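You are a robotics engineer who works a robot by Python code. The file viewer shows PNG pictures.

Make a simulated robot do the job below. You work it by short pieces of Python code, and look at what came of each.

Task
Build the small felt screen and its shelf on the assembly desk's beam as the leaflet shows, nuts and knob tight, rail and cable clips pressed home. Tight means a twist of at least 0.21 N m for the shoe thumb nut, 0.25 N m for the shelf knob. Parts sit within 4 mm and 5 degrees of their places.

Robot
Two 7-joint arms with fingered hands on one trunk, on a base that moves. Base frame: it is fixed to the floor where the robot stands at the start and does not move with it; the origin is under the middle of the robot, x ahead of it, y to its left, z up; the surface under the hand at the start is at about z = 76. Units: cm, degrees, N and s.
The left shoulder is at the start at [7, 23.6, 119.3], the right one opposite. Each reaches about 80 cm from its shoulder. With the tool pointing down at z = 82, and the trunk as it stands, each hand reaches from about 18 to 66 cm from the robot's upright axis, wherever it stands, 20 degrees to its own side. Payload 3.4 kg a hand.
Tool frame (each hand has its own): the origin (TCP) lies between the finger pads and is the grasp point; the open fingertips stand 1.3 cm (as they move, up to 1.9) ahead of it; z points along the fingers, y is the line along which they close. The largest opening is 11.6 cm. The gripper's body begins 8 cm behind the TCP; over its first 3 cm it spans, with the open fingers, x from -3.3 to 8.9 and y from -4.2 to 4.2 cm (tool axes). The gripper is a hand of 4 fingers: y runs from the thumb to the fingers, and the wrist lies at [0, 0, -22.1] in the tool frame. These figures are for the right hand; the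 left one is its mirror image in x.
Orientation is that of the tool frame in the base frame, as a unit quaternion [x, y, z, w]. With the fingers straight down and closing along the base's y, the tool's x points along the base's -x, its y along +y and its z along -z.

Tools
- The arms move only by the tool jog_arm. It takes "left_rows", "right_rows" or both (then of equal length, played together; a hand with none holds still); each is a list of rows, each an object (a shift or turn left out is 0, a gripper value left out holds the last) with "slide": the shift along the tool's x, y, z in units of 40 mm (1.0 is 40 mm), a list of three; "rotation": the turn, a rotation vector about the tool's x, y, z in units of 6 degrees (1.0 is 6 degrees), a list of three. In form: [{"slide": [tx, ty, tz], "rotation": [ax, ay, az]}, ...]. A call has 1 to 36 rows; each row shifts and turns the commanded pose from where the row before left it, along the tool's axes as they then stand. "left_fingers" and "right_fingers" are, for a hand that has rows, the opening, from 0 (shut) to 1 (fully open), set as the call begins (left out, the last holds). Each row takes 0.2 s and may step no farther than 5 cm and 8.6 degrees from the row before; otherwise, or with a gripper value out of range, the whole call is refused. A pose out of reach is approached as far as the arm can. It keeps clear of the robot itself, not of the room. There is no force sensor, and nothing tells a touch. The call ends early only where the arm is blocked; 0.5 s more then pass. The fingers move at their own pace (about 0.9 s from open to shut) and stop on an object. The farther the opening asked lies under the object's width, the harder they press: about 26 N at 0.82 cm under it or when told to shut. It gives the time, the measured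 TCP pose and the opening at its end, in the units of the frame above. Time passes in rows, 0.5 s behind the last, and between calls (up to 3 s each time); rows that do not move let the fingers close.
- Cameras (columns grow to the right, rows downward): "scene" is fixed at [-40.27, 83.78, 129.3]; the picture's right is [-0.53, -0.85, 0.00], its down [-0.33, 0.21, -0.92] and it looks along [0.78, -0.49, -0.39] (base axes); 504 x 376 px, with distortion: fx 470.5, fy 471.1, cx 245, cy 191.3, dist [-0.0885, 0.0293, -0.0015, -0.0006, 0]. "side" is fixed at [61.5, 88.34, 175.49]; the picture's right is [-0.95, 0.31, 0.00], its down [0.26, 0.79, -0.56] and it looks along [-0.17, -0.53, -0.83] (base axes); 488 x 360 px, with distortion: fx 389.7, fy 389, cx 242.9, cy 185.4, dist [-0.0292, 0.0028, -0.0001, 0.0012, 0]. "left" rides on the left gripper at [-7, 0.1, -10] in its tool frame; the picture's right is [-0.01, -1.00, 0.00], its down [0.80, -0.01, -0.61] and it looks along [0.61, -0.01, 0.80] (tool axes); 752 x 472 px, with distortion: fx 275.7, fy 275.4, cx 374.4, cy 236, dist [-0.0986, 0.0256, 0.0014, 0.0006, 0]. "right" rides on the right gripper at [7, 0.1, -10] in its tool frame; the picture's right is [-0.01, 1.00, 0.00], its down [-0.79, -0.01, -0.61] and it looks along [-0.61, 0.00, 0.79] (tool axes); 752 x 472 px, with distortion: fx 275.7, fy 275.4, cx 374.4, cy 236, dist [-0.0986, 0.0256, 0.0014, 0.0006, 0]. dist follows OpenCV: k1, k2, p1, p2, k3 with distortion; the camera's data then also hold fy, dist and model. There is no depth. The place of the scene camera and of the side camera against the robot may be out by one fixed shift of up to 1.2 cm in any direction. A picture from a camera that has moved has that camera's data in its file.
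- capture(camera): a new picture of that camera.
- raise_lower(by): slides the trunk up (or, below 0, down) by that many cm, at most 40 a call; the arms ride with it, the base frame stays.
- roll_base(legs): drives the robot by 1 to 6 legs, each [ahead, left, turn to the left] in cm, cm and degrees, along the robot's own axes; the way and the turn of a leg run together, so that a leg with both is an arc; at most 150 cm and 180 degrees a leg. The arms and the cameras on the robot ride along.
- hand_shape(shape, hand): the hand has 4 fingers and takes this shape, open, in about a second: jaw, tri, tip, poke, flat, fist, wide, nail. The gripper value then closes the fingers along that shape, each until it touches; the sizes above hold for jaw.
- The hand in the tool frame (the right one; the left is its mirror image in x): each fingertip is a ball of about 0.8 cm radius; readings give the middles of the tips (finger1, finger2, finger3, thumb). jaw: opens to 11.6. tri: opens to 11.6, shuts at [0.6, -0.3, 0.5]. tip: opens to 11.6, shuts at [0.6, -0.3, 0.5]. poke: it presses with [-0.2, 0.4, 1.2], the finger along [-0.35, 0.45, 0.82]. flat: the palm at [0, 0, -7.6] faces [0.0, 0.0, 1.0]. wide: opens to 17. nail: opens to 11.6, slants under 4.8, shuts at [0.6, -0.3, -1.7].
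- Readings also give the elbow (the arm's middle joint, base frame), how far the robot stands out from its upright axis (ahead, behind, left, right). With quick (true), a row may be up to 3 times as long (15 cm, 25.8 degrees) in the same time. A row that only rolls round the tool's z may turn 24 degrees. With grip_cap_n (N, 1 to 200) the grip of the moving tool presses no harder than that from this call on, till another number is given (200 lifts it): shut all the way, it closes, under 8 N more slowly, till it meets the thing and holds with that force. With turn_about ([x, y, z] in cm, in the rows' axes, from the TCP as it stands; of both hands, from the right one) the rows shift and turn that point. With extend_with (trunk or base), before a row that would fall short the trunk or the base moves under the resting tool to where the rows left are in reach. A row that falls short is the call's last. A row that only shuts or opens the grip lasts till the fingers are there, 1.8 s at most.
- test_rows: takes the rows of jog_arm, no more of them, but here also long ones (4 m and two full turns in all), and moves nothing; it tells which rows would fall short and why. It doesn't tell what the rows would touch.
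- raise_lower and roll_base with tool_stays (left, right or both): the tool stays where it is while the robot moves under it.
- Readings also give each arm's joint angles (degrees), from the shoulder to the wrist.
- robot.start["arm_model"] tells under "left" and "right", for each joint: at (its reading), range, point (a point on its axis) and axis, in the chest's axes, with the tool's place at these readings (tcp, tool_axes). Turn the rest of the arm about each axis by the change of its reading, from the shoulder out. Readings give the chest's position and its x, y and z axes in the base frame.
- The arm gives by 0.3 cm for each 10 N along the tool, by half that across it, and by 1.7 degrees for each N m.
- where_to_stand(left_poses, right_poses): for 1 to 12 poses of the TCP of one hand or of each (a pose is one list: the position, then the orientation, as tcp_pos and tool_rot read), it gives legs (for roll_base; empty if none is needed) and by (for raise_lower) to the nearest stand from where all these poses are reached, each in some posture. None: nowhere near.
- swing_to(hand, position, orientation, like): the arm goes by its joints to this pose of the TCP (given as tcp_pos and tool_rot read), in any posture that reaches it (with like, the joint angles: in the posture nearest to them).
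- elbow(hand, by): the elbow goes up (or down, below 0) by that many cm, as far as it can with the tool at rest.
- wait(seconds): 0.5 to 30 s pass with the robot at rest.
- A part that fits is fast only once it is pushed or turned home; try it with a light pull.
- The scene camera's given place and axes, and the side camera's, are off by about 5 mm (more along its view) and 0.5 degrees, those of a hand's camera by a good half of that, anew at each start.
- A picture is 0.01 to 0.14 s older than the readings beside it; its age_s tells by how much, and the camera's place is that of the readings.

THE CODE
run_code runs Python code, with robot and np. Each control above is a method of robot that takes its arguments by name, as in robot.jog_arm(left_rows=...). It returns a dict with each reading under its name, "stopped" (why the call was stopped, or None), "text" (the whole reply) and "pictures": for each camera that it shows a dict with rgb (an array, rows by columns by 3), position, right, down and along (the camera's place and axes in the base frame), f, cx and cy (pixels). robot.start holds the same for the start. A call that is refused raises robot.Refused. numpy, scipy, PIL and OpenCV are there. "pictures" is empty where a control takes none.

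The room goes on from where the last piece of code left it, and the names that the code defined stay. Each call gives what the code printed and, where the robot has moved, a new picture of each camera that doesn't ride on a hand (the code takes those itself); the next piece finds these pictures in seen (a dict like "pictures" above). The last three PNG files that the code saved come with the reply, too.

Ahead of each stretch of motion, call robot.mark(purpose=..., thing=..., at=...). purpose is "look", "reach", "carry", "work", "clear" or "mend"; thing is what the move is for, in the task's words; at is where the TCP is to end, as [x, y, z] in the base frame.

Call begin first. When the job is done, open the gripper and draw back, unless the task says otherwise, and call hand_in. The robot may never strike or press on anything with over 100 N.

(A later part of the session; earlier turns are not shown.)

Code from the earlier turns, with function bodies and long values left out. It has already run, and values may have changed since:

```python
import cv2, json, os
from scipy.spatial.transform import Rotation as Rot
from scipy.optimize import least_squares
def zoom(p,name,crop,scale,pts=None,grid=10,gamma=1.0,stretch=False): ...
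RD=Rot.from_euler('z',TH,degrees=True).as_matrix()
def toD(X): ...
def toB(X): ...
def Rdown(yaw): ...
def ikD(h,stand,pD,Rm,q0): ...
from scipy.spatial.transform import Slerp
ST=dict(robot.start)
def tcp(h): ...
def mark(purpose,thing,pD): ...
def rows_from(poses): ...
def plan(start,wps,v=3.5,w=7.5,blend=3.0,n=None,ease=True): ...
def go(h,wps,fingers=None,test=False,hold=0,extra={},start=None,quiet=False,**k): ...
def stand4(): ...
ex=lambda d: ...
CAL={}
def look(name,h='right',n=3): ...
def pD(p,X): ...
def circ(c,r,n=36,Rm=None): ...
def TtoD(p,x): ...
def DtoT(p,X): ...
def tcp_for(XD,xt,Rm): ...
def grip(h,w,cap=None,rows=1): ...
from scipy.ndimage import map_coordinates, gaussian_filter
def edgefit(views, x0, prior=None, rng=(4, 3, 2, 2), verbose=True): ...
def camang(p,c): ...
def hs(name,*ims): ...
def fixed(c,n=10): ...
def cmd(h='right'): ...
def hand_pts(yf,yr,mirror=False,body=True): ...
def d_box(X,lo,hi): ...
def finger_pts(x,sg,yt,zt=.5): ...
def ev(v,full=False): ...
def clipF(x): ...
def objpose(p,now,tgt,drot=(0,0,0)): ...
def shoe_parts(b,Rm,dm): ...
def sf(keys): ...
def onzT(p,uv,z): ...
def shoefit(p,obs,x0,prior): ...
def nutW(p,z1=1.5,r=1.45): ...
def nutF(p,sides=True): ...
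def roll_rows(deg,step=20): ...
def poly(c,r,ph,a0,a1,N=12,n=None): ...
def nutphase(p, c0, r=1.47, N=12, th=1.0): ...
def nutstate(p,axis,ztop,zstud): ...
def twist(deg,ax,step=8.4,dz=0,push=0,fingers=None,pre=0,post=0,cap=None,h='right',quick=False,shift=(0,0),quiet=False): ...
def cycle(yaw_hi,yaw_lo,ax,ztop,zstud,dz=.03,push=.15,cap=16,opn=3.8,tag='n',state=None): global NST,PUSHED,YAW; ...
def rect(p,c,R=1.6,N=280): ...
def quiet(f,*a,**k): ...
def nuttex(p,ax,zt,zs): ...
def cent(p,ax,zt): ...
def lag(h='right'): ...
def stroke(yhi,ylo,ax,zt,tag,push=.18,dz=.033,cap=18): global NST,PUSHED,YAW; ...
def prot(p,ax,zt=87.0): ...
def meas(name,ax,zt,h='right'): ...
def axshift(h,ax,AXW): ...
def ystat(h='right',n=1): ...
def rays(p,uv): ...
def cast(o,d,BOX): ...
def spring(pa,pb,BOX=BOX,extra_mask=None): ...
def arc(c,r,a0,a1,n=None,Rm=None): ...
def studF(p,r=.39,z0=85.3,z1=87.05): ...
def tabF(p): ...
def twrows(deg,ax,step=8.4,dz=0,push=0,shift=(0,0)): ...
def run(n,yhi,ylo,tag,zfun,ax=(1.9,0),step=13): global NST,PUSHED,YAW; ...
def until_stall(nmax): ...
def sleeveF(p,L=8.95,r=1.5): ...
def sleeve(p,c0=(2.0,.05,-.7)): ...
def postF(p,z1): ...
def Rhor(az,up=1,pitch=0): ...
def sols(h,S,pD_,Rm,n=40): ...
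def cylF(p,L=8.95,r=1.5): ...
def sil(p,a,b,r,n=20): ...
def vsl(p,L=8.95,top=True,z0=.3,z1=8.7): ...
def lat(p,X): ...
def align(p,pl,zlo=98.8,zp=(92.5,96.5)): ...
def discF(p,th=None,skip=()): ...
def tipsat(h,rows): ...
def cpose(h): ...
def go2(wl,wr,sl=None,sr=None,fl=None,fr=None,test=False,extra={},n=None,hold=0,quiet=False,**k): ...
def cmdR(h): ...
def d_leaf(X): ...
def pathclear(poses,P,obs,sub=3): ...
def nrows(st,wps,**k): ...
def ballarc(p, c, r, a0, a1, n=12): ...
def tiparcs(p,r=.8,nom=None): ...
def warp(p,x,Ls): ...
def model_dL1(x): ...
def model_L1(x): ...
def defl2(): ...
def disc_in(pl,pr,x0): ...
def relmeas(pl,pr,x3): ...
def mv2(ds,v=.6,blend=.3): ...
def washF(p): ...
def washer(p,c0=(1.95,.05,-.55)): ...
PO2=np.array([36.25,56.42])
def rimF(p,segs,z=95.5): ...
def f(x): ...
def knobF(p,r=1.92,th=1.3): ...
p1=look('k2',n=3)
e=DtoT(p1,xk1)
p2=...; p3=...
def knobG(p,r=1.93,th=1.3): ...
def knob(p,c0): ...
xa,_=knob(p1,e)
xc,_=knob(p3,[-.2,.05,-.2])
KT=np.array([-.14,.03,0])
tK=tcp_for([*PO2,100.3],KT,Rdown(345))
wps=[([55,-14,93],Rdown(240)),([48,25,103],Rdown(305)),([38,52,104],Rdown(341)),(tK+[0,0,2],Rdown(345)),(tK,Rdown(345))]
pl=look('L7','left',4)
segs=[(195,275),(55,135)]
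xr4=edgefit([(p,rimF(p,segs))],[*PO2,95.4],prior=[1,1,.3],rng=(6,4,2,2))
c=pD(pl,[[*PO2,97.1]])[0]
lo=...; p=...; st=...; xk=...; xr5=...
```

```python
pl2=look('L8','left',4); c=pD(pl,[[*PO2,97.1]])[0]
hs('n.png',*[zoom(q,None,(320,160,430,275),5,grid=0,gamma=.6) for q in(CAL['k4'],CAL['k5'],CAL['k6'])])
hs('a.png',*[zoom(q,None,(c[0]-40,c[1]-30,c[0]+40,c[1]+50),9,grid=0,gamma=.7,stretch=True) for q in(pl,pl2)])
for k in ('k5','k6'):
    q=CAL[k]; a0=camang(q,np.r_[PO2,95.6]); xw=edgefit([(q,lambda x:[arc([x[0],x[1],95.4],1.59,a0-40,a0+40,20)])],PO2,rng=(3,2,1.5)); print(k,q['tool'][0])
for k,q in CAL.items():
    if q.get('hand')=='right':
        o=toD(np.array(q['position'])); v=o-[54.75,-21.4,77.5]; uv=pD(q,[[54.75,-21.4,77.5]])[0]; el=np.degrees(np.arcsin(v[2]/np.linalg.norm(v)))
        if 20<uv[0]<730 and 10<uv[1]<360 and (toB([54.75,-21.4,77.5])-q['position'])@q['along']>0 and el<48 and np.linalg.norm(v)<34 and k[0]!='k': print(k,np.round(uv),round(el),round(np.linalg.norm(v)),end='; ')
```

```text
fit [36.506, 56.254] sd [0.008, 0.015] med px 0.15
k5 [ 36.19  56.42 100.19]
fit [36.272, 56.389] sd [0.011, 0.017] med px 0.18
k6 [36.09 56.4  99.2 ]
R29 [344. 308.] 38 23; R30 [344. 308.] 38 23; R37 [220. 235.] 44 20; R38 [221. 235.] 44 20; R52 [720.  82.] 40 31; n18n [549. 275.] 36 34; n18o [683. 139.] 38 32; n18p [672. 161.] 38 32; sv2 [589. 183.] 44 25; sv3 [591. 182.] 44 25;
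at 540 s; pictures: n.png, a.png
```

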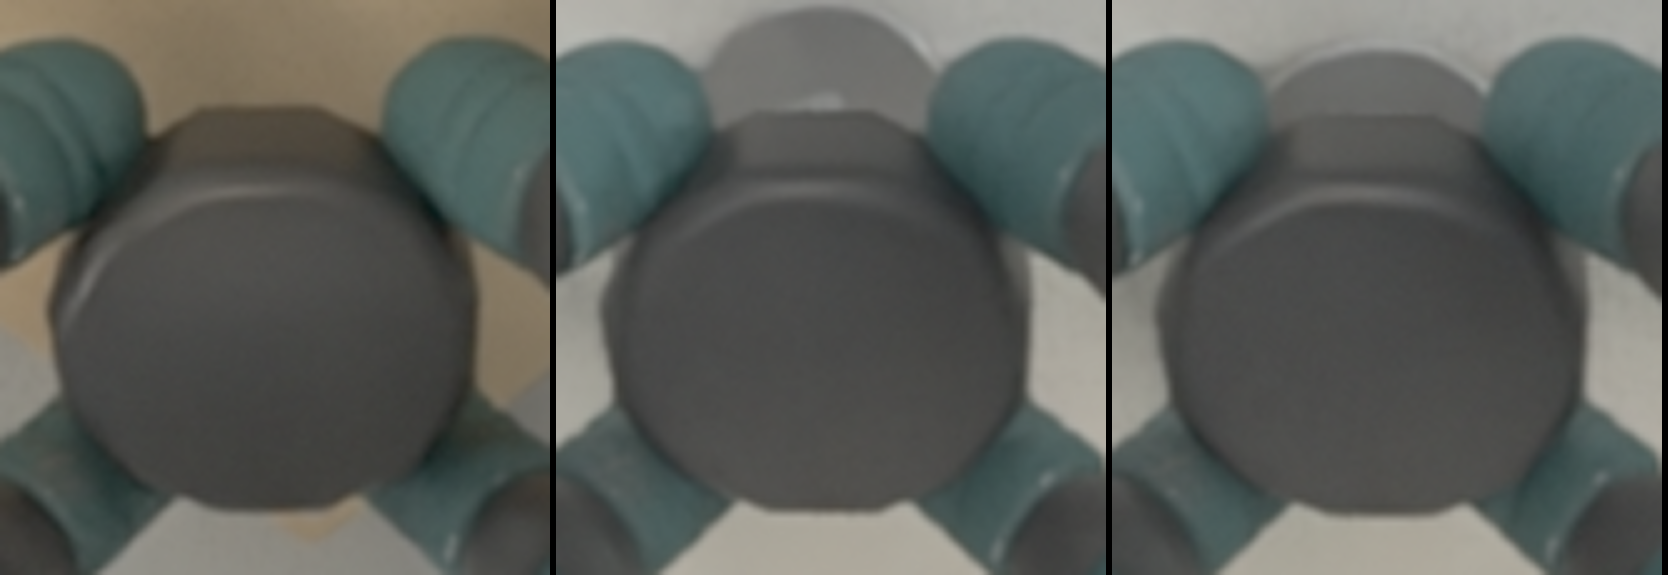

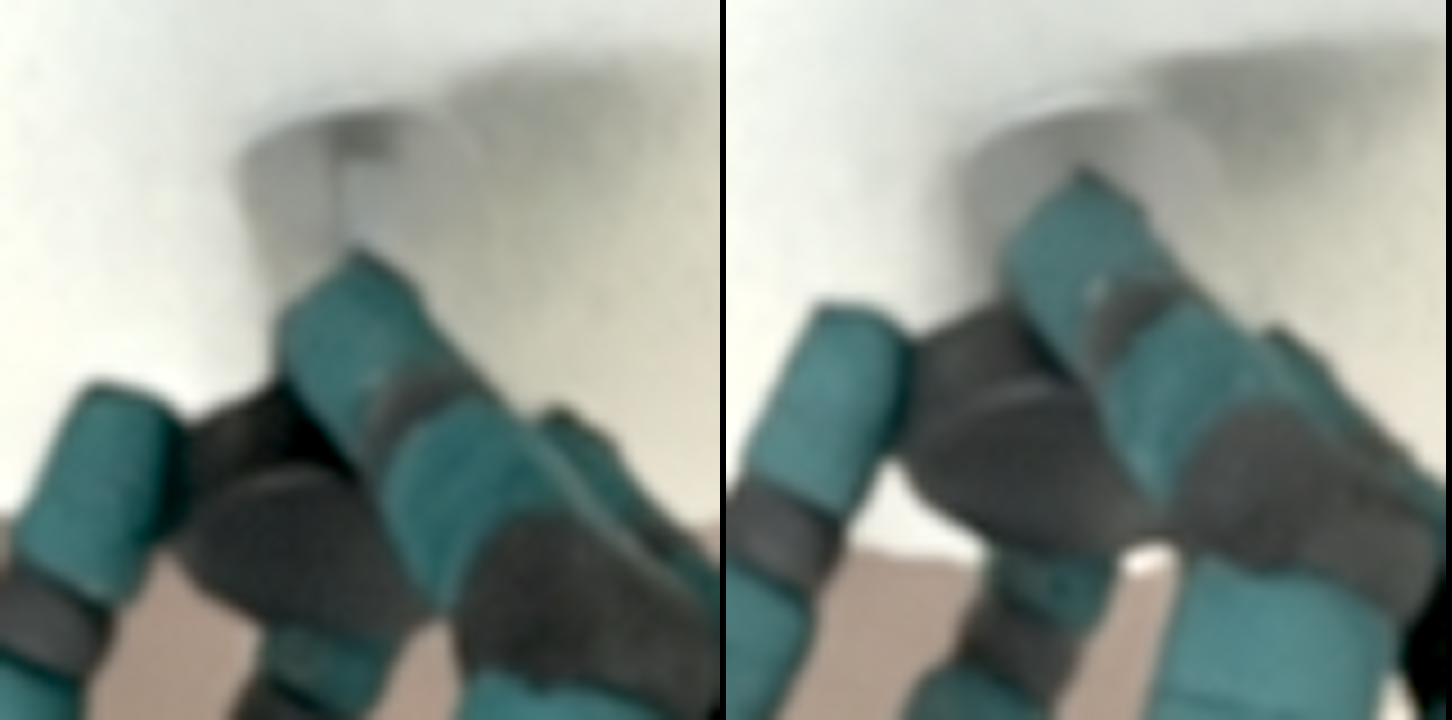

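```python
ims=[]
for k in('R29','R37','sv2'):
    q=CAL[k]; c=pD(q,[[54.72,-21.42,78]])[0]; an=camang(q,np.array([54.72,-21.42,78]))
    ims.append(zoom(q,None,(c[0]-42,c[1]-42,c[0]+42,c[1]+42),7,grid=0,gamma=.6,pts=pD(q,np.vstack([circ([54.72,-21.42,79.2],1.93,12),arc([54.72,-21.42,76.55],1.0,an-90,an+90,7)])))[:585,:585])
hs('n.png',*ims)
```

```text
at 540 s; pictures: n.png
```

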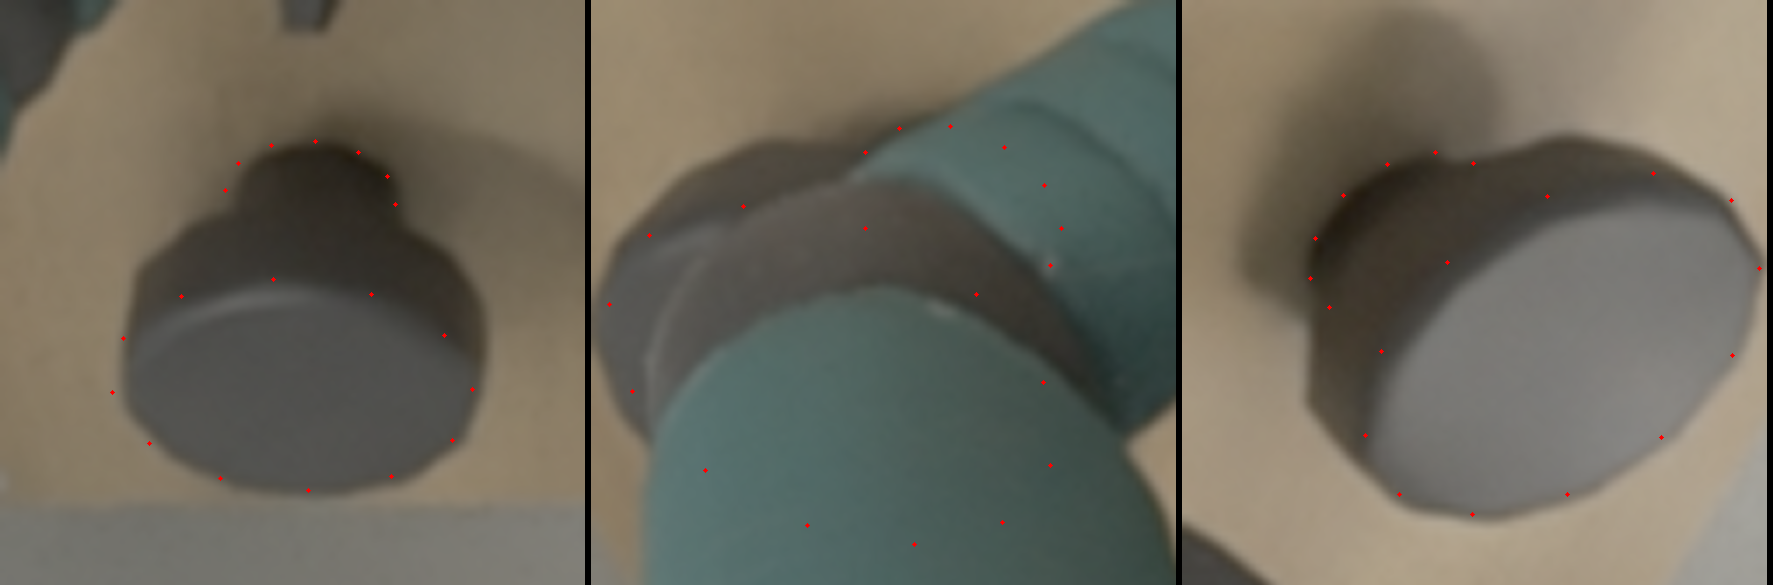

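```python
mark('work','knob',[36.25,56.42,98.3])
def kstat(name,h='right'):
    p=look(name,n=3); x,lo=quiet(knob,p,[-.14,.03,-.22]); a0=camang(p,np.r_[PO2,95.4]); sg=[(a0+32,a0+110),(a0-110,a0-32)]
    xr=edgefit([(p,rimF(p,sg))],[*PO2,95.38],prior=[1,1,.3],rng=(5,3,2),verbose=False); t=tcp(h)[0]; c=cmd(h)
    print(name,'t',ST['time_s'],'knob top over shelf %.2f'%(x[2]-xr[2]),'hand over shelf %.2f'%(p['tool'][0][2]-xr[2]),'knob in tool',DtoT(p,x[:3]),'shelf',xr,'post in tool',DtoT(p,xr)[:2],'cmd',c,'defl',t-c,'lag %.2f'%lag(),'q7',ST['right_joint angles'][6]); return p,x,xr
twist(100,[-.18,0],step=8.4,quiet=True); YAW=245
p,x,xr=kstat('k8'); zoom(p,'n.png',(300,140,450,300),5,grid=0,gamma=.6);
```

```text
k8 t 542.8 knob top over shelf 3.70 hand over shelf 3.47 knob in tool [-0.16  0.18 -0.23] shelf [36.24 56.3  95.29] post in tool [-0.31  0.01] cmd [36.38 56.58 98.95] defl [-0.01  0.04 -0.14] lag -0.03 q7 -40.8
at 543 s; pictures: scene, side, n.png
```

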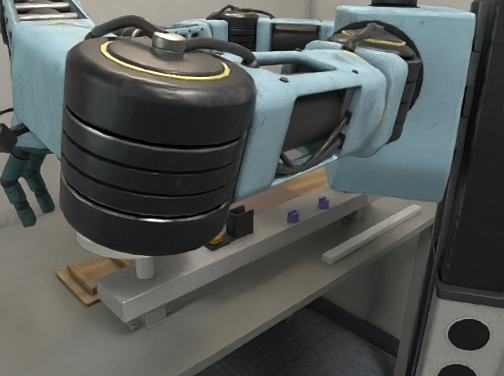

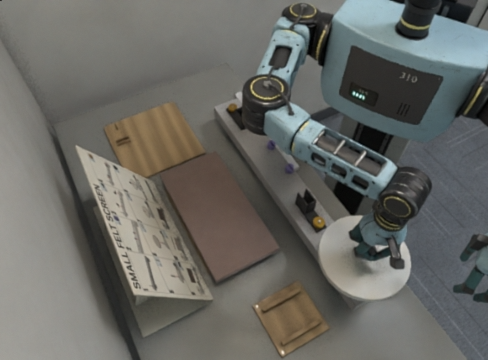

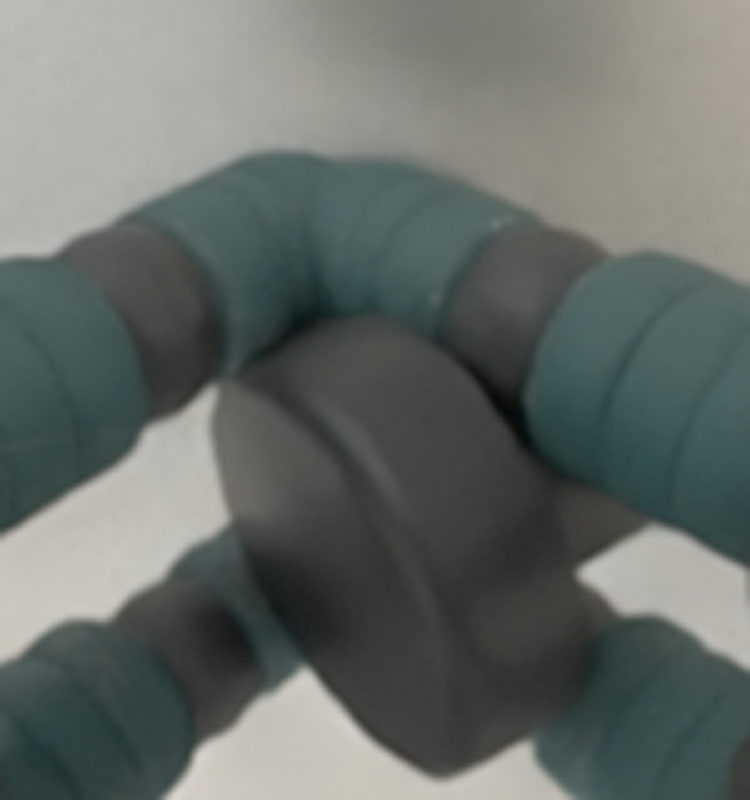

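```python
print(ST['right_fingertips'],ST['right_width'])
p=look('k9',n=6); pl=look('L9','left',6); c=pD(pl,[[*PO2,97.1]])[0]; sd=fixed('side')
zoom(p,'n.png',(270,130,500,365),5,grid=10,gamma=.55,pts=pD(p,[[*PO2,97.0],[*PO2,95.6]]))
hs('a.png',zoom(pl,None,(c[0]-55,c[1]-40,c[0]+55,c[1]+65),8,grid=10,gamma=.6,pts=pD(pl,[[*PO2,97.0],[*PO2,95.6]])),zoom(sd,None,(345,220,405,280),14,grid=10,gamma=.6))
```

```text
[[1.91, -0.03, 0.08], [-1.92, 0.55, 0.24], [-1.9, -0.59, 0.23], [1.88, -0.53, 0.24]] 0.65
at 543 s; pictures: n.png, a.png
```

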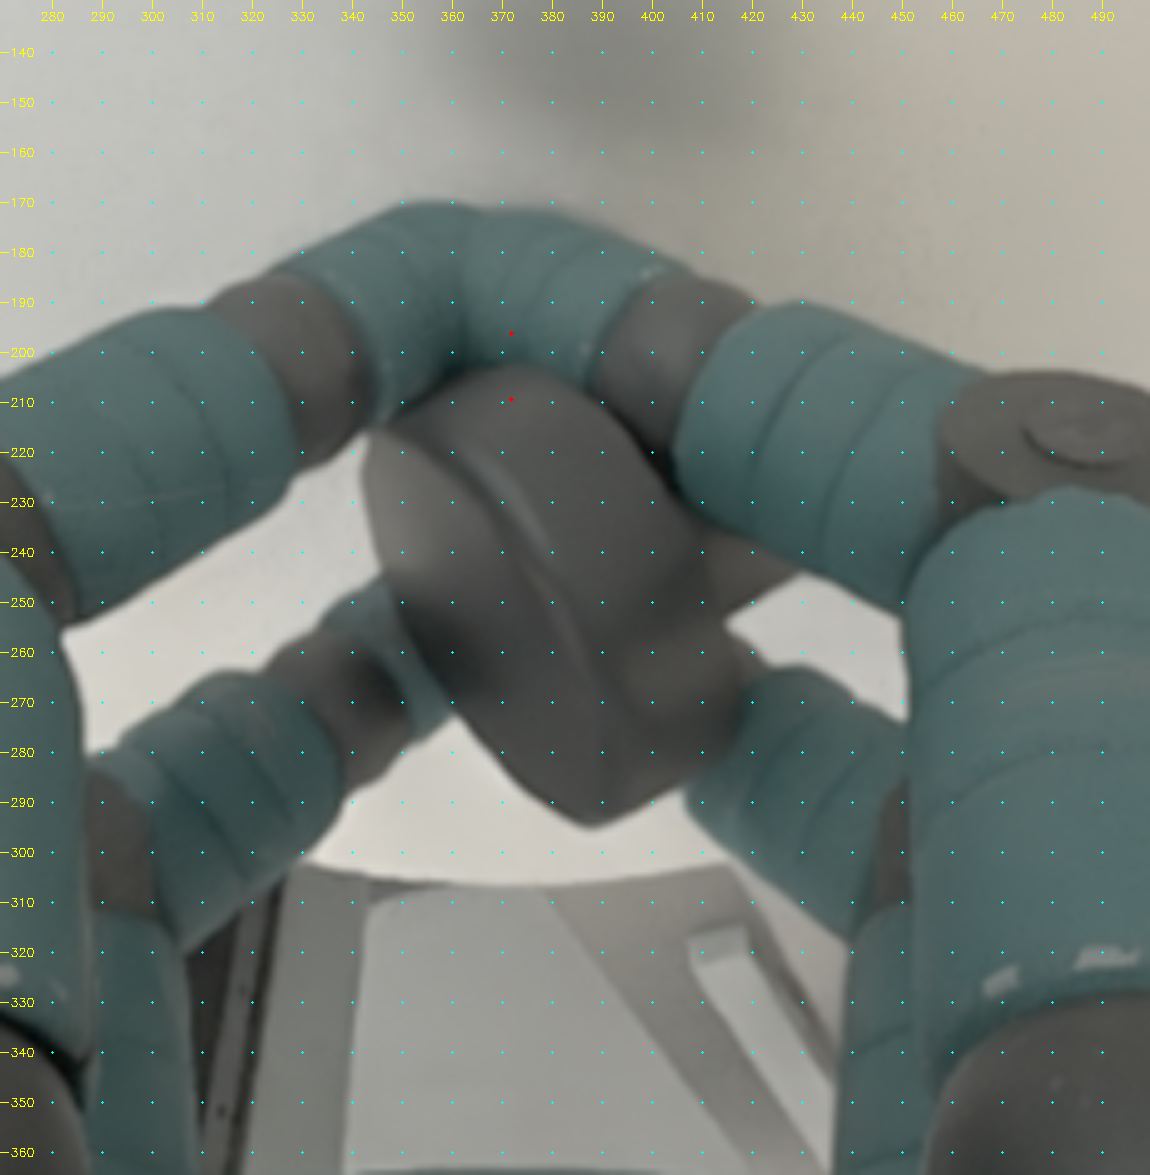

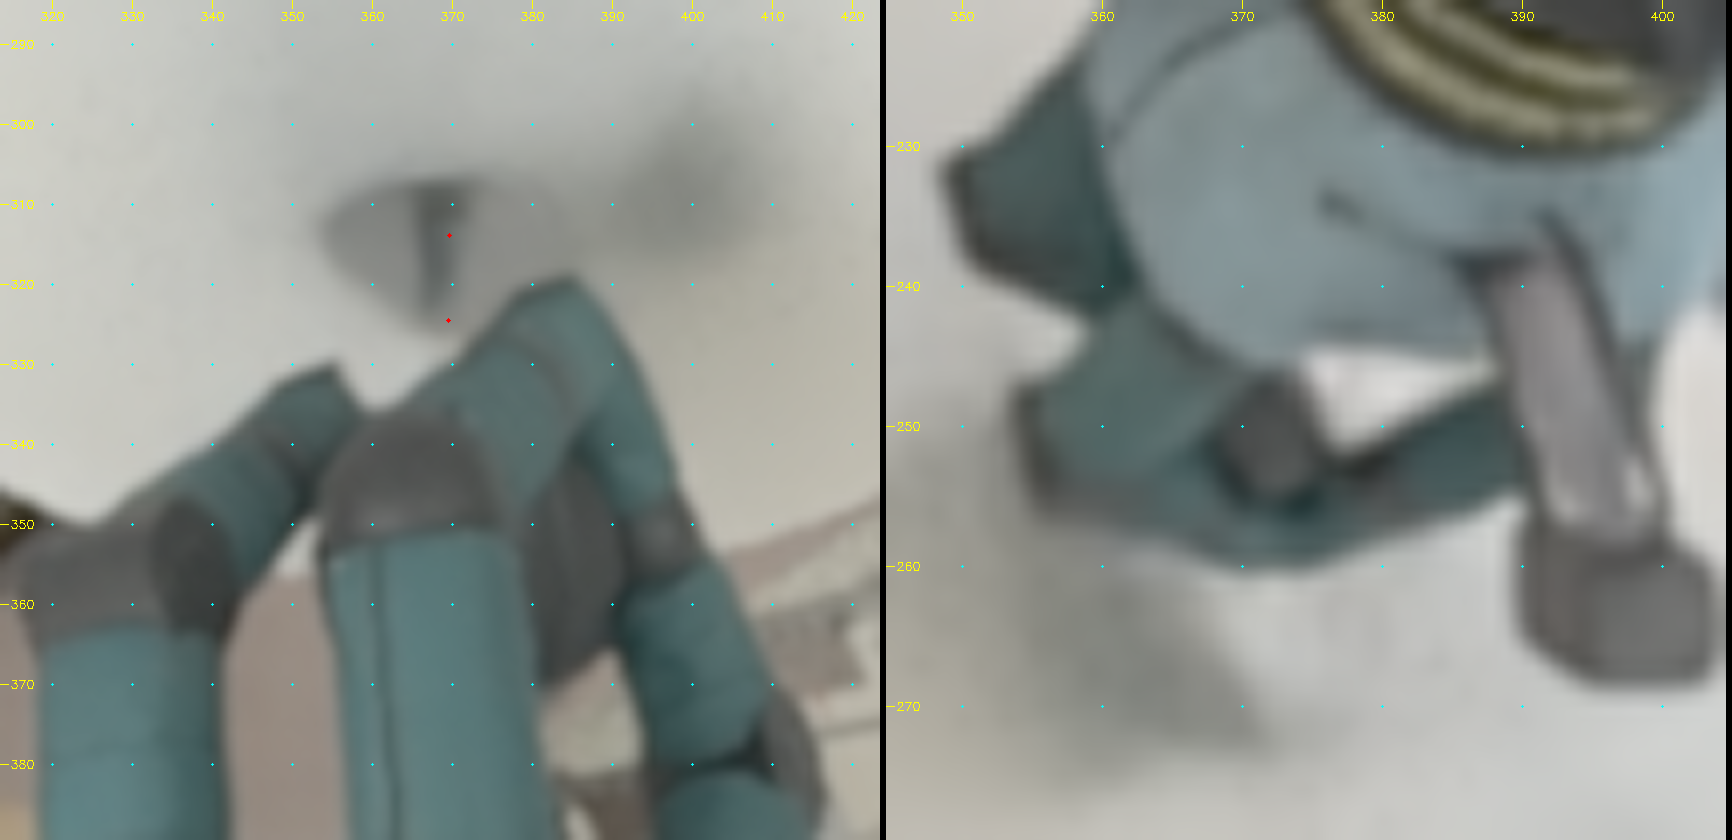

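```python
def kframe(az,tilt):
    u=np.array([np.cos(np.radians(az))*np.sin(np.radians(tilt)),np.sin(np.radians(az))*np.sin(np.radians(tilt)),-np.cos(np.radians(tilt))]); e1=np.array([-np.sin(np.radians(az)),np.cos(np.radians(az)),0]); return u,e1,np.cross(u,e1)
def kring(c,u,e1,e2,s,r,n=36):
    a=np.linspace(0,2*np.pi,n,endpoint=False); return c+u*s+r*(np.outer(np.cos(a),e1)+np.outer(np.sin(a),e2))
def kmodel(x):
    c=np.array(x[:3]); f=kframe(x[3],x[4]); return [kring(c,*f,.08,1.9),kring(c,*f,1.3,1.93),kring(c,*f,2.65,.95,18)]
obs_top=[(343,216),(342,226),(346,243),(353,260),(362,275),(374,288),(387,295),(392,280),(388,263),(379,246),(367,231),(355,220)]
obs_low=[(371,202),(383,206),(394,214),(404,226),(411,242),(415,256),(419,272)]
def res(x):
    M=kmodel(x); f=kframe(x[3],x[4]); A=pD(p,kring(np.array(x[:3]),*f,.08,1.9,360)); B=pD(p,kring(np.array(x[:3]),*f,1.3,1.93,360))
    return np.r_[[np.linalg.norm(A-o,axis=1).min() for o in obs_top],[np.linalg.norm(B-o,axis=1).min() for o in obs_low]]
s=least_squares(res,np.r_[TtoD(p,[0,-.3,-2])[0],350,60],diff_step=1e-3,loss='soft_l1'); print(s.x,DtoT(p,s.x[:3]),np.round(s.fun,1))
zoom(p,'n.png',(310,170,460,320),6,grid=0,gamma=.55,pts=pD(p,np.vstack(kmodel(s.x))));
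S=stand4()
def Rk(az,tilt,front=True):
    # tool z along the knob's axis; front pair (camera side) low if front
    u,e1,e2=kframe(az,tilt); lowdir=-np.sign(e2[2])*e2; x=lowdir if front else -lowdir; return RD@np.c_[x,np.cross(u,x),u]
for az in (50,70,90,110):
    for fr in (True,False):
        q,e,el=ikD('right',S,np.array([56,30,83.3]),Rk(az,54,fr),[70,40,-90,110,-60,40,90 if fr else -90]); print(az,fr,np.round(q),round(e,2),np.round(el))
```

```text
[ 36.02  56.64 100.8  349.35  59.4 ] [-0.11 -0.31 -2.04] [0.5 0.9 3.1 4.9 5.4 4.  0.5 0.6 3.7 4.1 2.8 0.9 2.3 0.4 1.7 2.4 0.4 1.7 1. ]
50 True [ -26.   33.   -9.  126. -161.   38.   97.] 0.0 [26. -8. 98.]
50 False [ -26.   33.   -9.  126. -161.   38.  -82.] 0.0 [26. -8. 98.]
70 True [  88.   72. -138.  118.  -46.  -15.   28.] 0.0 [ 47.  -8. 118.]
70 False [  88.   72. -138.  118.  -46.  -15. -152.] 0.0 [ 47.  -8. 118.]
90 True [ 36.  75. -74. 107. -49.  20.  10.] 0.0 [ 43. -10. 113.]
90 False [  36.   75.  -74.  107.  -49.   20. -170.] 0.0 [ 43. -10. 113.]
110 True [ 43.  67. -75.  92. -44.  45.  -4.] 0.0 [ 45.  -8. 111.]
110 False [   5.   45.  -15.   92.  -82.   70. -170.] 0.02 [ 38.  -5. 100.]
at 543 s; pictures: n.png
```

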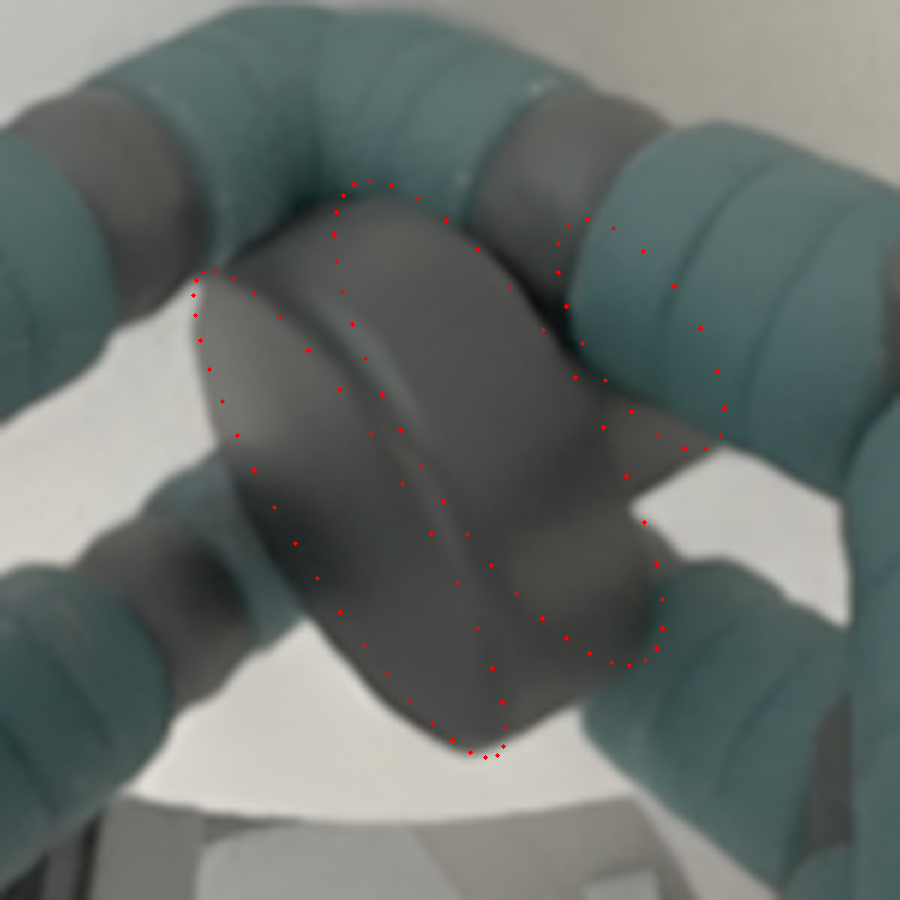

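```python
mark('mend','knob',[56,32,81.55])
st=cpose('right'); wps=[(st[0]+[0,0,3],Rdown(252)),([48,42,100],Rdown(305)),([56,32,90],Rdown(348)),([56,32,81.55],Rdown(348))]
rows=rows_from(plan(st,wps,v=2.2,w=6,blend=3)); txt=robot.test_rows(right_rows=rows)['text']; print(len(rows),txt[:200])
if txt.startswith('every'):
    go('right',wps,start=st,v=2.2,w=6,blend=3); YAW=348; ystat()
    pa=look('k10',n=2)
    grip('right',1.6,cap=200,rows=1); pb=look('k11',n=2)
    hs('n.png',*[zoom(q,None,(280,140,480,320),4,grid=0,gamma=.6) for q in(pa,pb)])
```

```text
24 every row is in reach
right fingertips at the last pose, as now bent (base frame): [[47.0, 42.1, 81.5], [50.8, 42.6, 81.3], [50.7, 41.5, 81.3], [46.9, 41.6, 81.3]]
right t 548.9 pD [55.81 31.81 81.64] rpy [  0.11   0.   -12.12] w 0.27 q [76.0, 47.3, -100.9, 101.7, -104.4, 71.2, -170.2] elbow [ 51.79   2.94 114.22] chest z 119.72
  lag -0.12 defl(tool) [ 0.14 -0.26 -0.14] w 0.27 [[1.91, 0.13, 0.13], [-1.83, 0.54, 0.32], [-1.86, -0.55, 0.27], [1.85, -0.75, 0.27]]
t 550.2 width 1.76 [[1.88, 1.7, 0.3], [-1.92, 1.66, 0.52], [-1.86, -1.53, 0.43], [1.89, -1.58, 0.43]]
at 550 s; pictures: scene, side, n.png
```

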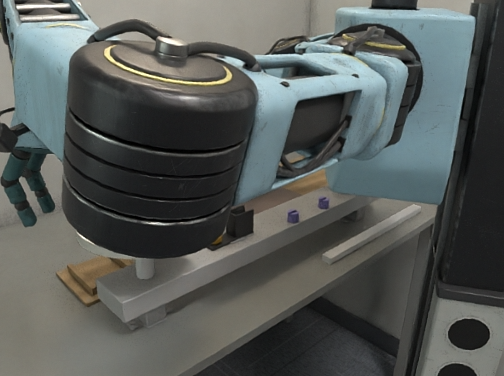

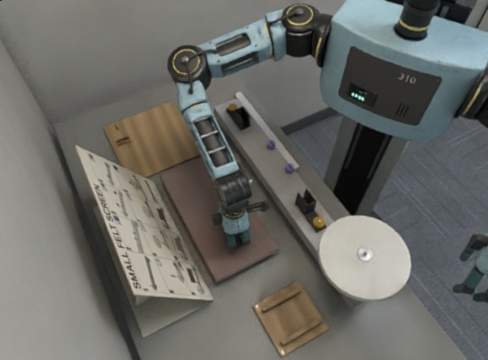

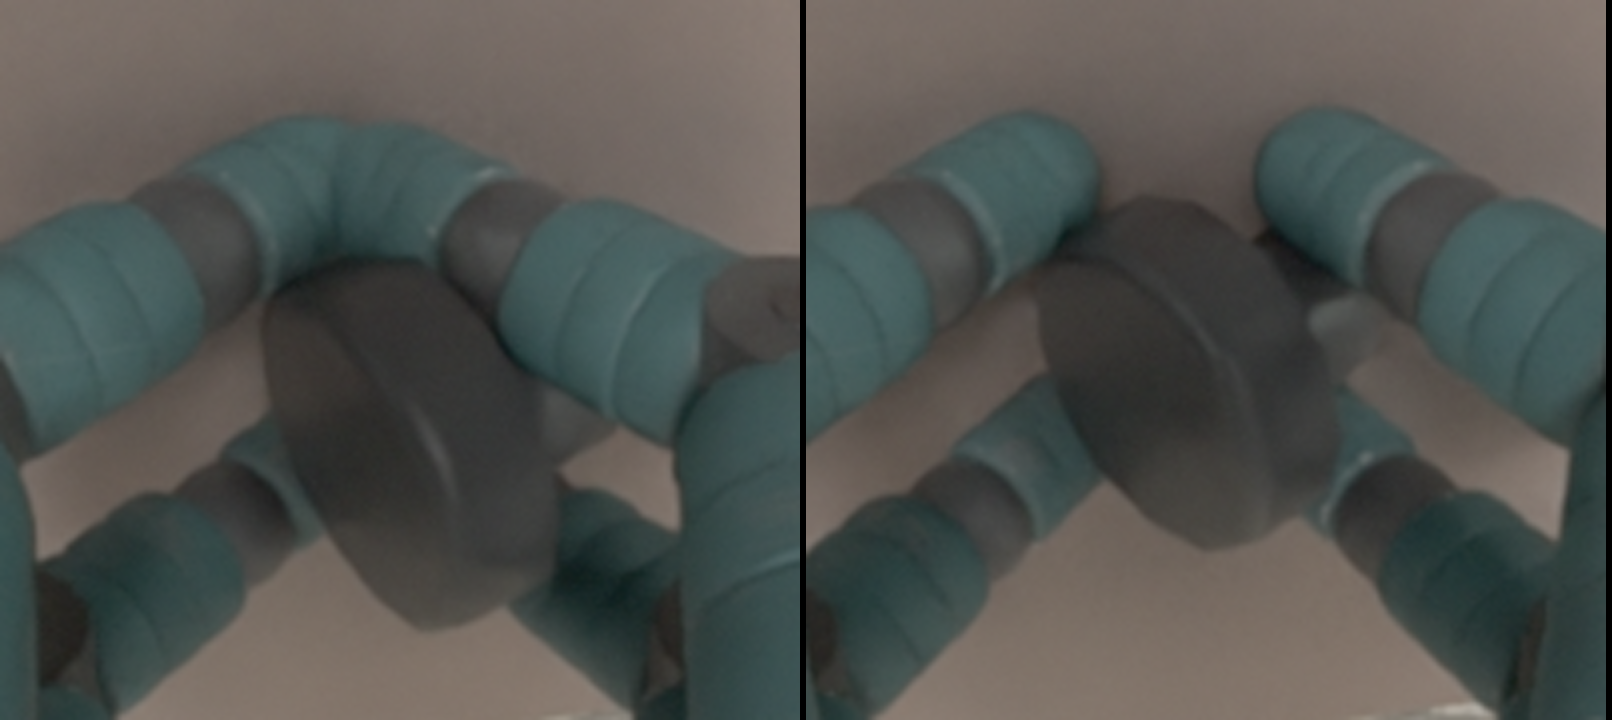

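```python
pb=look('k11',n=6)
def kfit(p,top,low,stem,x0,fixz=None):
    def res(x):
        f=kframe(x[3],x[4]); c=np.array(x[:3]); out=[]
        for obs,(s_,r_) in((top,(.08,1.9)),(low,(1.3,1.93)),(stem,(2.65,.95))):
            A=pD(p,kring(c,*f,s_,r_,720)); out+=[np.linalg.norm(A-np.array(o),axis=1).min() for o in obs]
        return np.array(out)
    s=least_squares(res,x0,diff_step=None,x_scale=[.1,.1,.1,3,3],loss='soft_l1',jac=lambda x:np.stack([(res(x+e)-res(x-e))/(2*e.sum()) for e in np.diag([.02,.02,.02,.5,.5])],1)); M=kmodel(s.x)
    print(s.x,'tool',DtoT(p,s.x[:3]),'lowest: top edge %.2f under edge %.2f stem %.2f'%tuple(m[:,2].min() for m in M),np.round(s.fun,1)); return s.x
cv=lambda L:[(280+(u-806)/4,140+v/4) for u,v in L]
x=kfit(pb,cv([(1036,275),(1040,340),(1062,410),(1105,470),(1160,525),(1210,550),(1252,500),(1250,420),(1215,350),(1160,290),(1090,255)]),cv([(1150,197),(1200,207),(1250,245),(1300,305),(1330,380),(1338,450)]),cv([(1378,335),(1350,295)]),np.r_[TtoD(pb,[0,-.3,-1])[0],90,45])
zoom(pb,'n.png',(310,160,460,300),6,grid=0,gamma=.55,pts=pD(pb,np.vstack(kmodel(x))));
```

```text
[55.96 31.33 82.45 83.52 48.84] tool [-0.23 -0.49 -0.88] lowest: top edge 80.96 under edge 80.14 stem 80.00 [0.4 0.3 0.7 0.3 0.2 0.4 1.3 1.9 1.9 0.5 1.8 0.8 0.2 0.9 0.5 1.1 0.2 5.5 0.5]
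at 550 s; pictures: n.png
```

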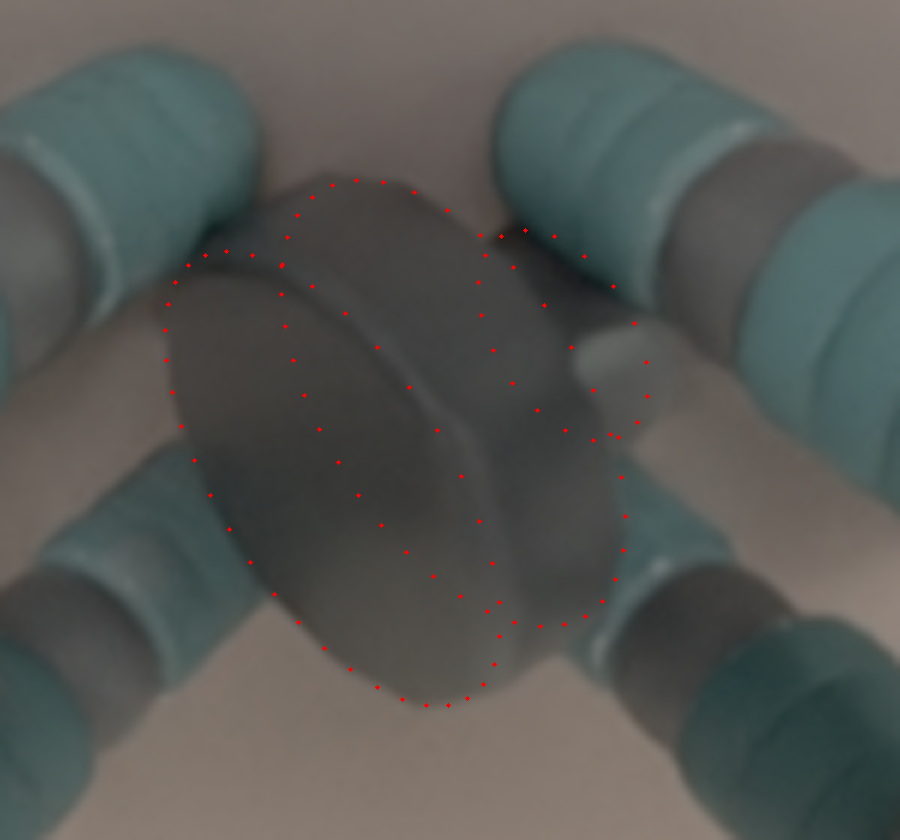

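```python
grip('right',6.5,rows=1)
pa=look('k12',n=5)
st=cpose('right'); go('right',[(st[0]+[0,0,3.5],st[1]),(st[0]+[0,-2,6],Rdown(325))],start=st,v=2,w=8); YAW=325
pb=look('k13',n=5)
c=pD(pa,[x[:3]])[0]; c2=pD(pb,[x[:3]])[0]
hs('n.png',zoom(pa,None,(c[0]-55,c[1]-65,c[0]+75,c[1]+55),6,grid=10,gamma=.55),zoom(pb,None,(c2[0]-40,c2[1]-45,c2[0]+50,c2[1]+35),9,grid=10,gamma=.55))
```

```text
t 551.2 width 6.61 [[1.85, 4.03, 0.5], [-1.86, 4.13, 0.43], [-1.85, -4.32, 0.38], [1.96, -4.07, 0.54]]
right t 553.4 pD [56.01 29.94 87.53] rpy [ -0.02   0.11 -35.21] w 6.52 q [80.3, 54.2, -96.3, 109.7, -100.4, 78.5, -147.9] elbow [ 51.16   0.31 116.3 ] chest z 119.72
at 553 s; pictures: scene, side, n.png
```

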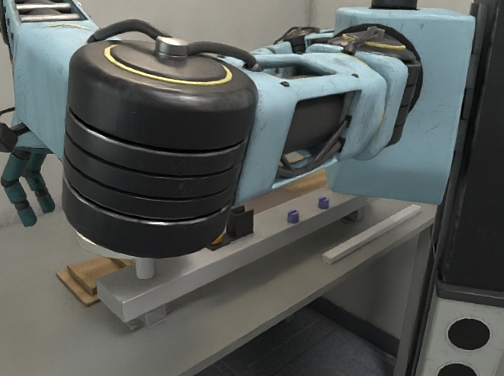

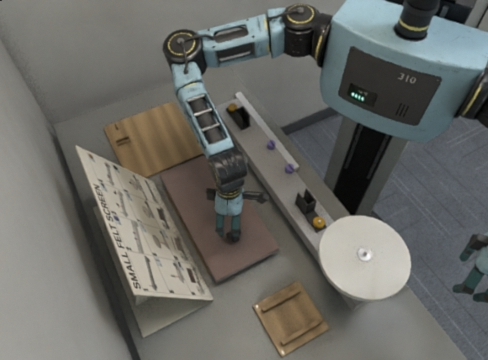

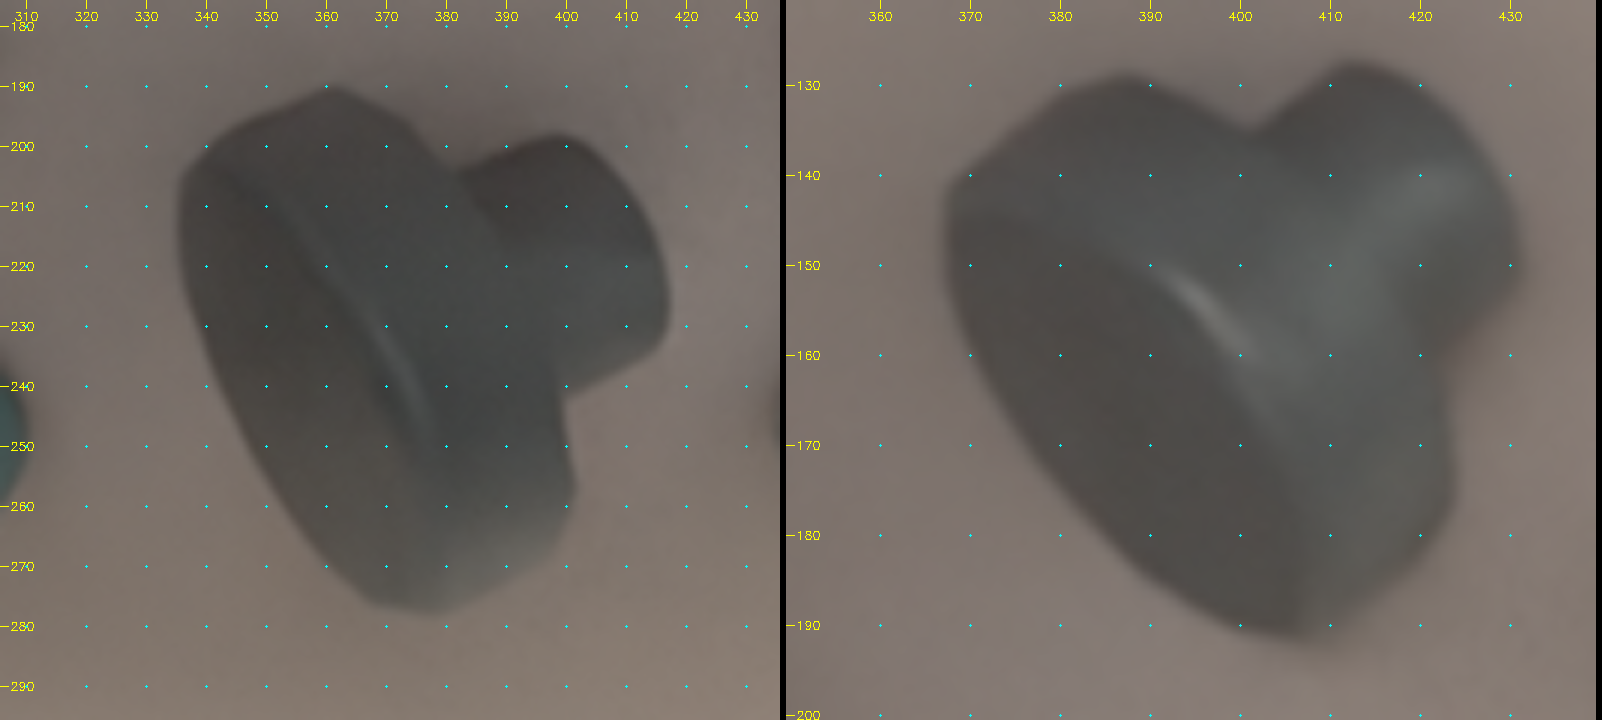

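```python
from scipy.spatial import ConvexHull
def contour(p,c,rad,thr=None,sc=6):
    x0,y0=int(c[0]-rad),int(c[1]-rad); im=cv2.resize(p['rgb'][y0:y0+2*rad,x0:x0+2*rad].astype(np.float32),None,fx=sc,fy=sc,interpolation=cv2.INTER_CUBIC)
    g=gaussian_filter(im[...,0]-.5*im[...,2],3); cs=None
    t=thr or cv2.threshold(np.clip(g*2,0,255).astype(np.uint8),0,255,cv2.THRESH_OTSU)[0]/2
    cs=cv2.findContours((g<t).astype(np.uint8),cv2.RETR_EXTERNAL,cv2.CHAIN_APPROX_NONE)[0]; cs=[k for k in cs if cv2.pointPolygonTest(k,(rad*sc,rad*sc),False)>0][0][::8,0].astype(float)
    P=(cs+.5)/sc-.5+[x0,y0]; T=np.roll(P,-2,0)-np.roll(P,2,0); T/=np.linalg.norm(T,axis=1)[:,None]; N=np.c_[-T[:,1],T[:,0]]; s=np.arange(-4,4.01,.1); G=gaussian_filter(p['rgb'][...,0].astype(float),.6)
    v=map_coordinates(G,[P[:,1,None]+N[:,1,None]*s,P[:,0,None]+N[:,0,None]*s],order=3); d=np.abs(np.gradient(v,axis=1)); return P+N*s[gaussian_filter(d,(0,3)).argmax(1)][:,None]
def sdpoly(P,V):
    V=V[ConvexHull(V).vertices]; A=V; B=np.roll(V,-1,0); E=B-A; t=np.clip(((P[:,None]-A)*E).sum(-1)/(E*E).sum(-1),0,1); d=np.linalg.norm(P[:,None]-A-t[...,None]*E,axis=-1).min(1)
    ins=((E[:,0]*(P[:,None,1]-A[:,1])-E[:,1]*(P[:,None,0]-A[:,0]))>=0).all(1); return np.where(ins,-d,d)
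def kparts(x,sh):
    c=np.array(x[:3]); u,e1,e2=kframe(x[3],x[4]); a=np.radians(x[5]+30*np.arange(12)); D=np.outer(np.cos(a),e1)+np.outer(np.sin(a),e2); R,th,L,rs,ch=sh
    return np.vstack([c+(R-ch)*D,c+u*ch+R*D,c+u*th+R*D]),np.vstack([kring(c,u,e1,e2,th,rs,24),kring(c,u,e1,e2,L,rs,24)])
def ksil(p,P,x,sh):
    H,S_=kparts(x,sh); return np.minimum(sdpoly(P,pD(p,H)),sdpoly(P,pD(p,S_)))
Ca=contour(pa,[376,234],56); Cb=contour(pb,[399,160],42)
best=None
for ph in(0,10,20):
    s=least_squares(lambda y:np.r_[ksil(pa,Ca,y[:6],y[6:11]),ksil(pb,Cb,np.r_[y[:3]+y[11:14],y[3:6]],y[6:11]),y[11:14]/.06*2],np.r_[x[:3],x[3],54,ph,1.98,1.3,2.65,.95,.08,0,0,0],loss='soft_l1',f_scale=.5)
    if best is None or s.cost<best.cost: best=s
y=best.x; print(y,np.median(np.abs(best.fun))); KS=y[6:11]; H,S_=kparts(y[:6],KS); print('lowest',H[:,2].min(),S_[:,2].min())
hs('n.png',zoom(pa,None,(c[0]-55,c[1]-65,c[0]+75,c[1]+55),6,grid=0,gamma=.55,pts=pD(pa,np.vstack([H,S_]))),zoom(pb,None,(c2[0]-40,c2[1]-45,c2[0]+50,c2[1]+35),9,grid=0,gamma=.55,pts=Cb))
```

```text
[56.06 30.97 82.14 83.54 56.99  9.05  2.04  1.14  2.84  1.03  0.17  0.01  0.08 -0.  ] 0.13682501486781268
lowest 79.83323218172288 79.73096075141815
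at 553 s; pictures: n.png
```

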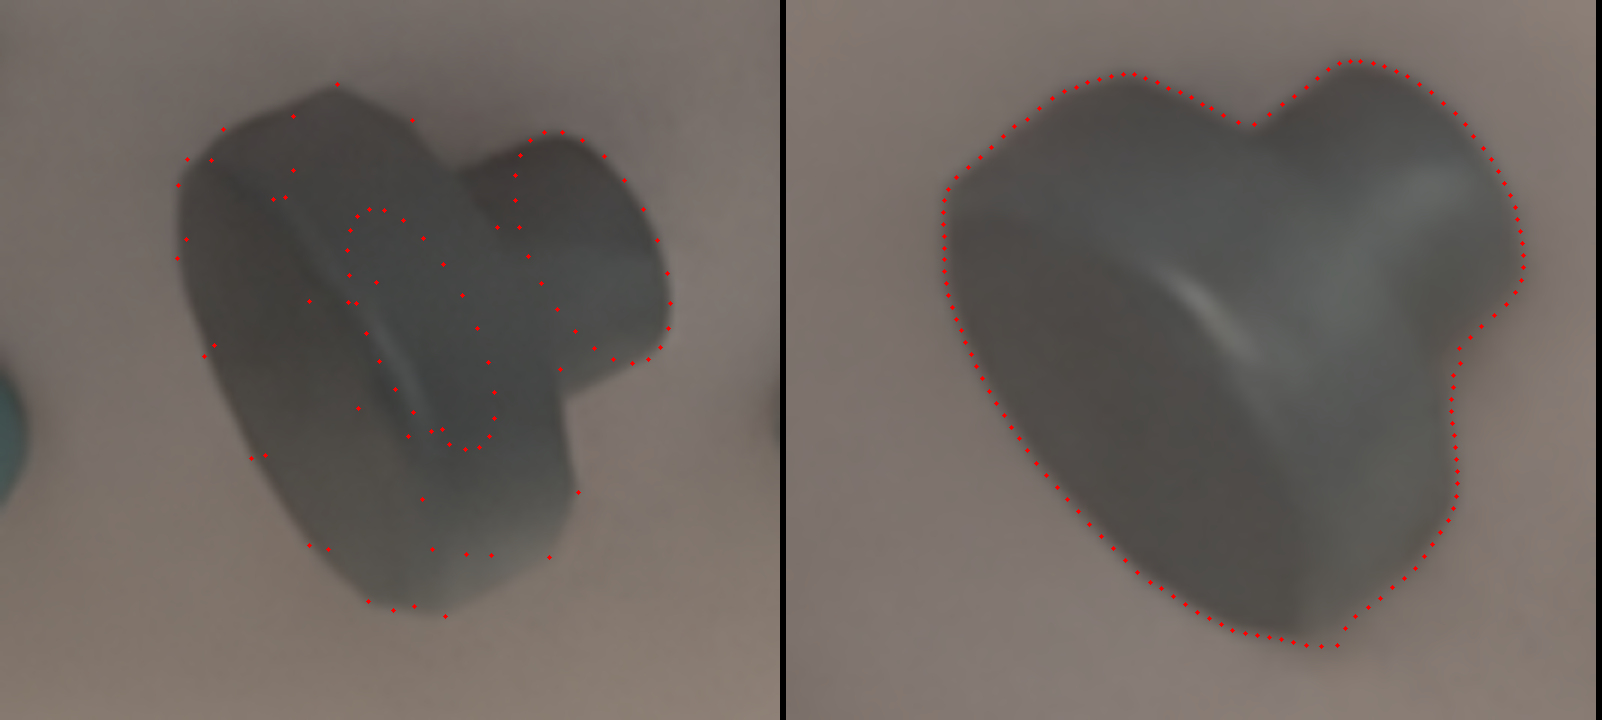

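```python
KP=y[:6].copy(); KP[:3]+=y[11:14]/2; u,e1,e2=kframe(KP[3],KP[4]); st=cpose('right')
for fr,xt in((False,-1.9),(True,1.9)):
    Rg=Rk(KP[3],KP[4],fr); tG=tcp_for(KP[:3],[xt,0,0.02],Rg); Rv=Rdown(KP[3]+(0 if fr else 180)); Rm_=Slerp([0,1],Rot.from_matrix(np.array([Rv,Rg])))(.45).as_matrix()
    wps=([(st[0]+[0,-1,.5],Rdown(220))] if fr else [])+[(tG-u*5+[0,0,2.5],Rm_),(tG-u*4.5,Rg)]
    rows=rows_from(plan(st,wps+[(tG,Rg)],v=2.5,w=8,blend=1)); print(fr,tG,len(rows)); print(robot.test_rows(right_rows=rows[:36])['text'][:400])
    print(pathclear(plan(st,wps+[(tG,Rg)],v=2.5,w=8,blend=1),hand_pts(3.5,3.5),['panel','beam','shoeL','leaf']))
    if not fr: W0=(wps,Rg,tG)
```

```text
False [56.18 32.02 83.74] 16
every row is in reach
right fingertips at the last pose, as now bent (base frame): [[53.0, 43.8, 85.1], [53.2, 41.9, 81.9], [45.1, 41.2, 81.9], [44.9, 43.3, 85.1]]
{'panel': (1.03, 15), 'beam': (8.37, 13), 'shoeL': (12.01, 15), 'leaf': (9.07, 15)}
True [56.18 32.02 83.74] 39
every row is in reach
right fingertips at the last pose, as now bent (base frame): [[45.5, 37.4, 84.6], [45.2, 39.6, 87.7], [53.4, 40.2, 87.7], [53.5, 38.1, 84.6]]
{'panel': (1.03, 38), 'beam': (8.37, 36), 'shoeL': (11.8, 6), 'leaf': (9.07, 38)}
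at 553 s; pictures: scene, side
```

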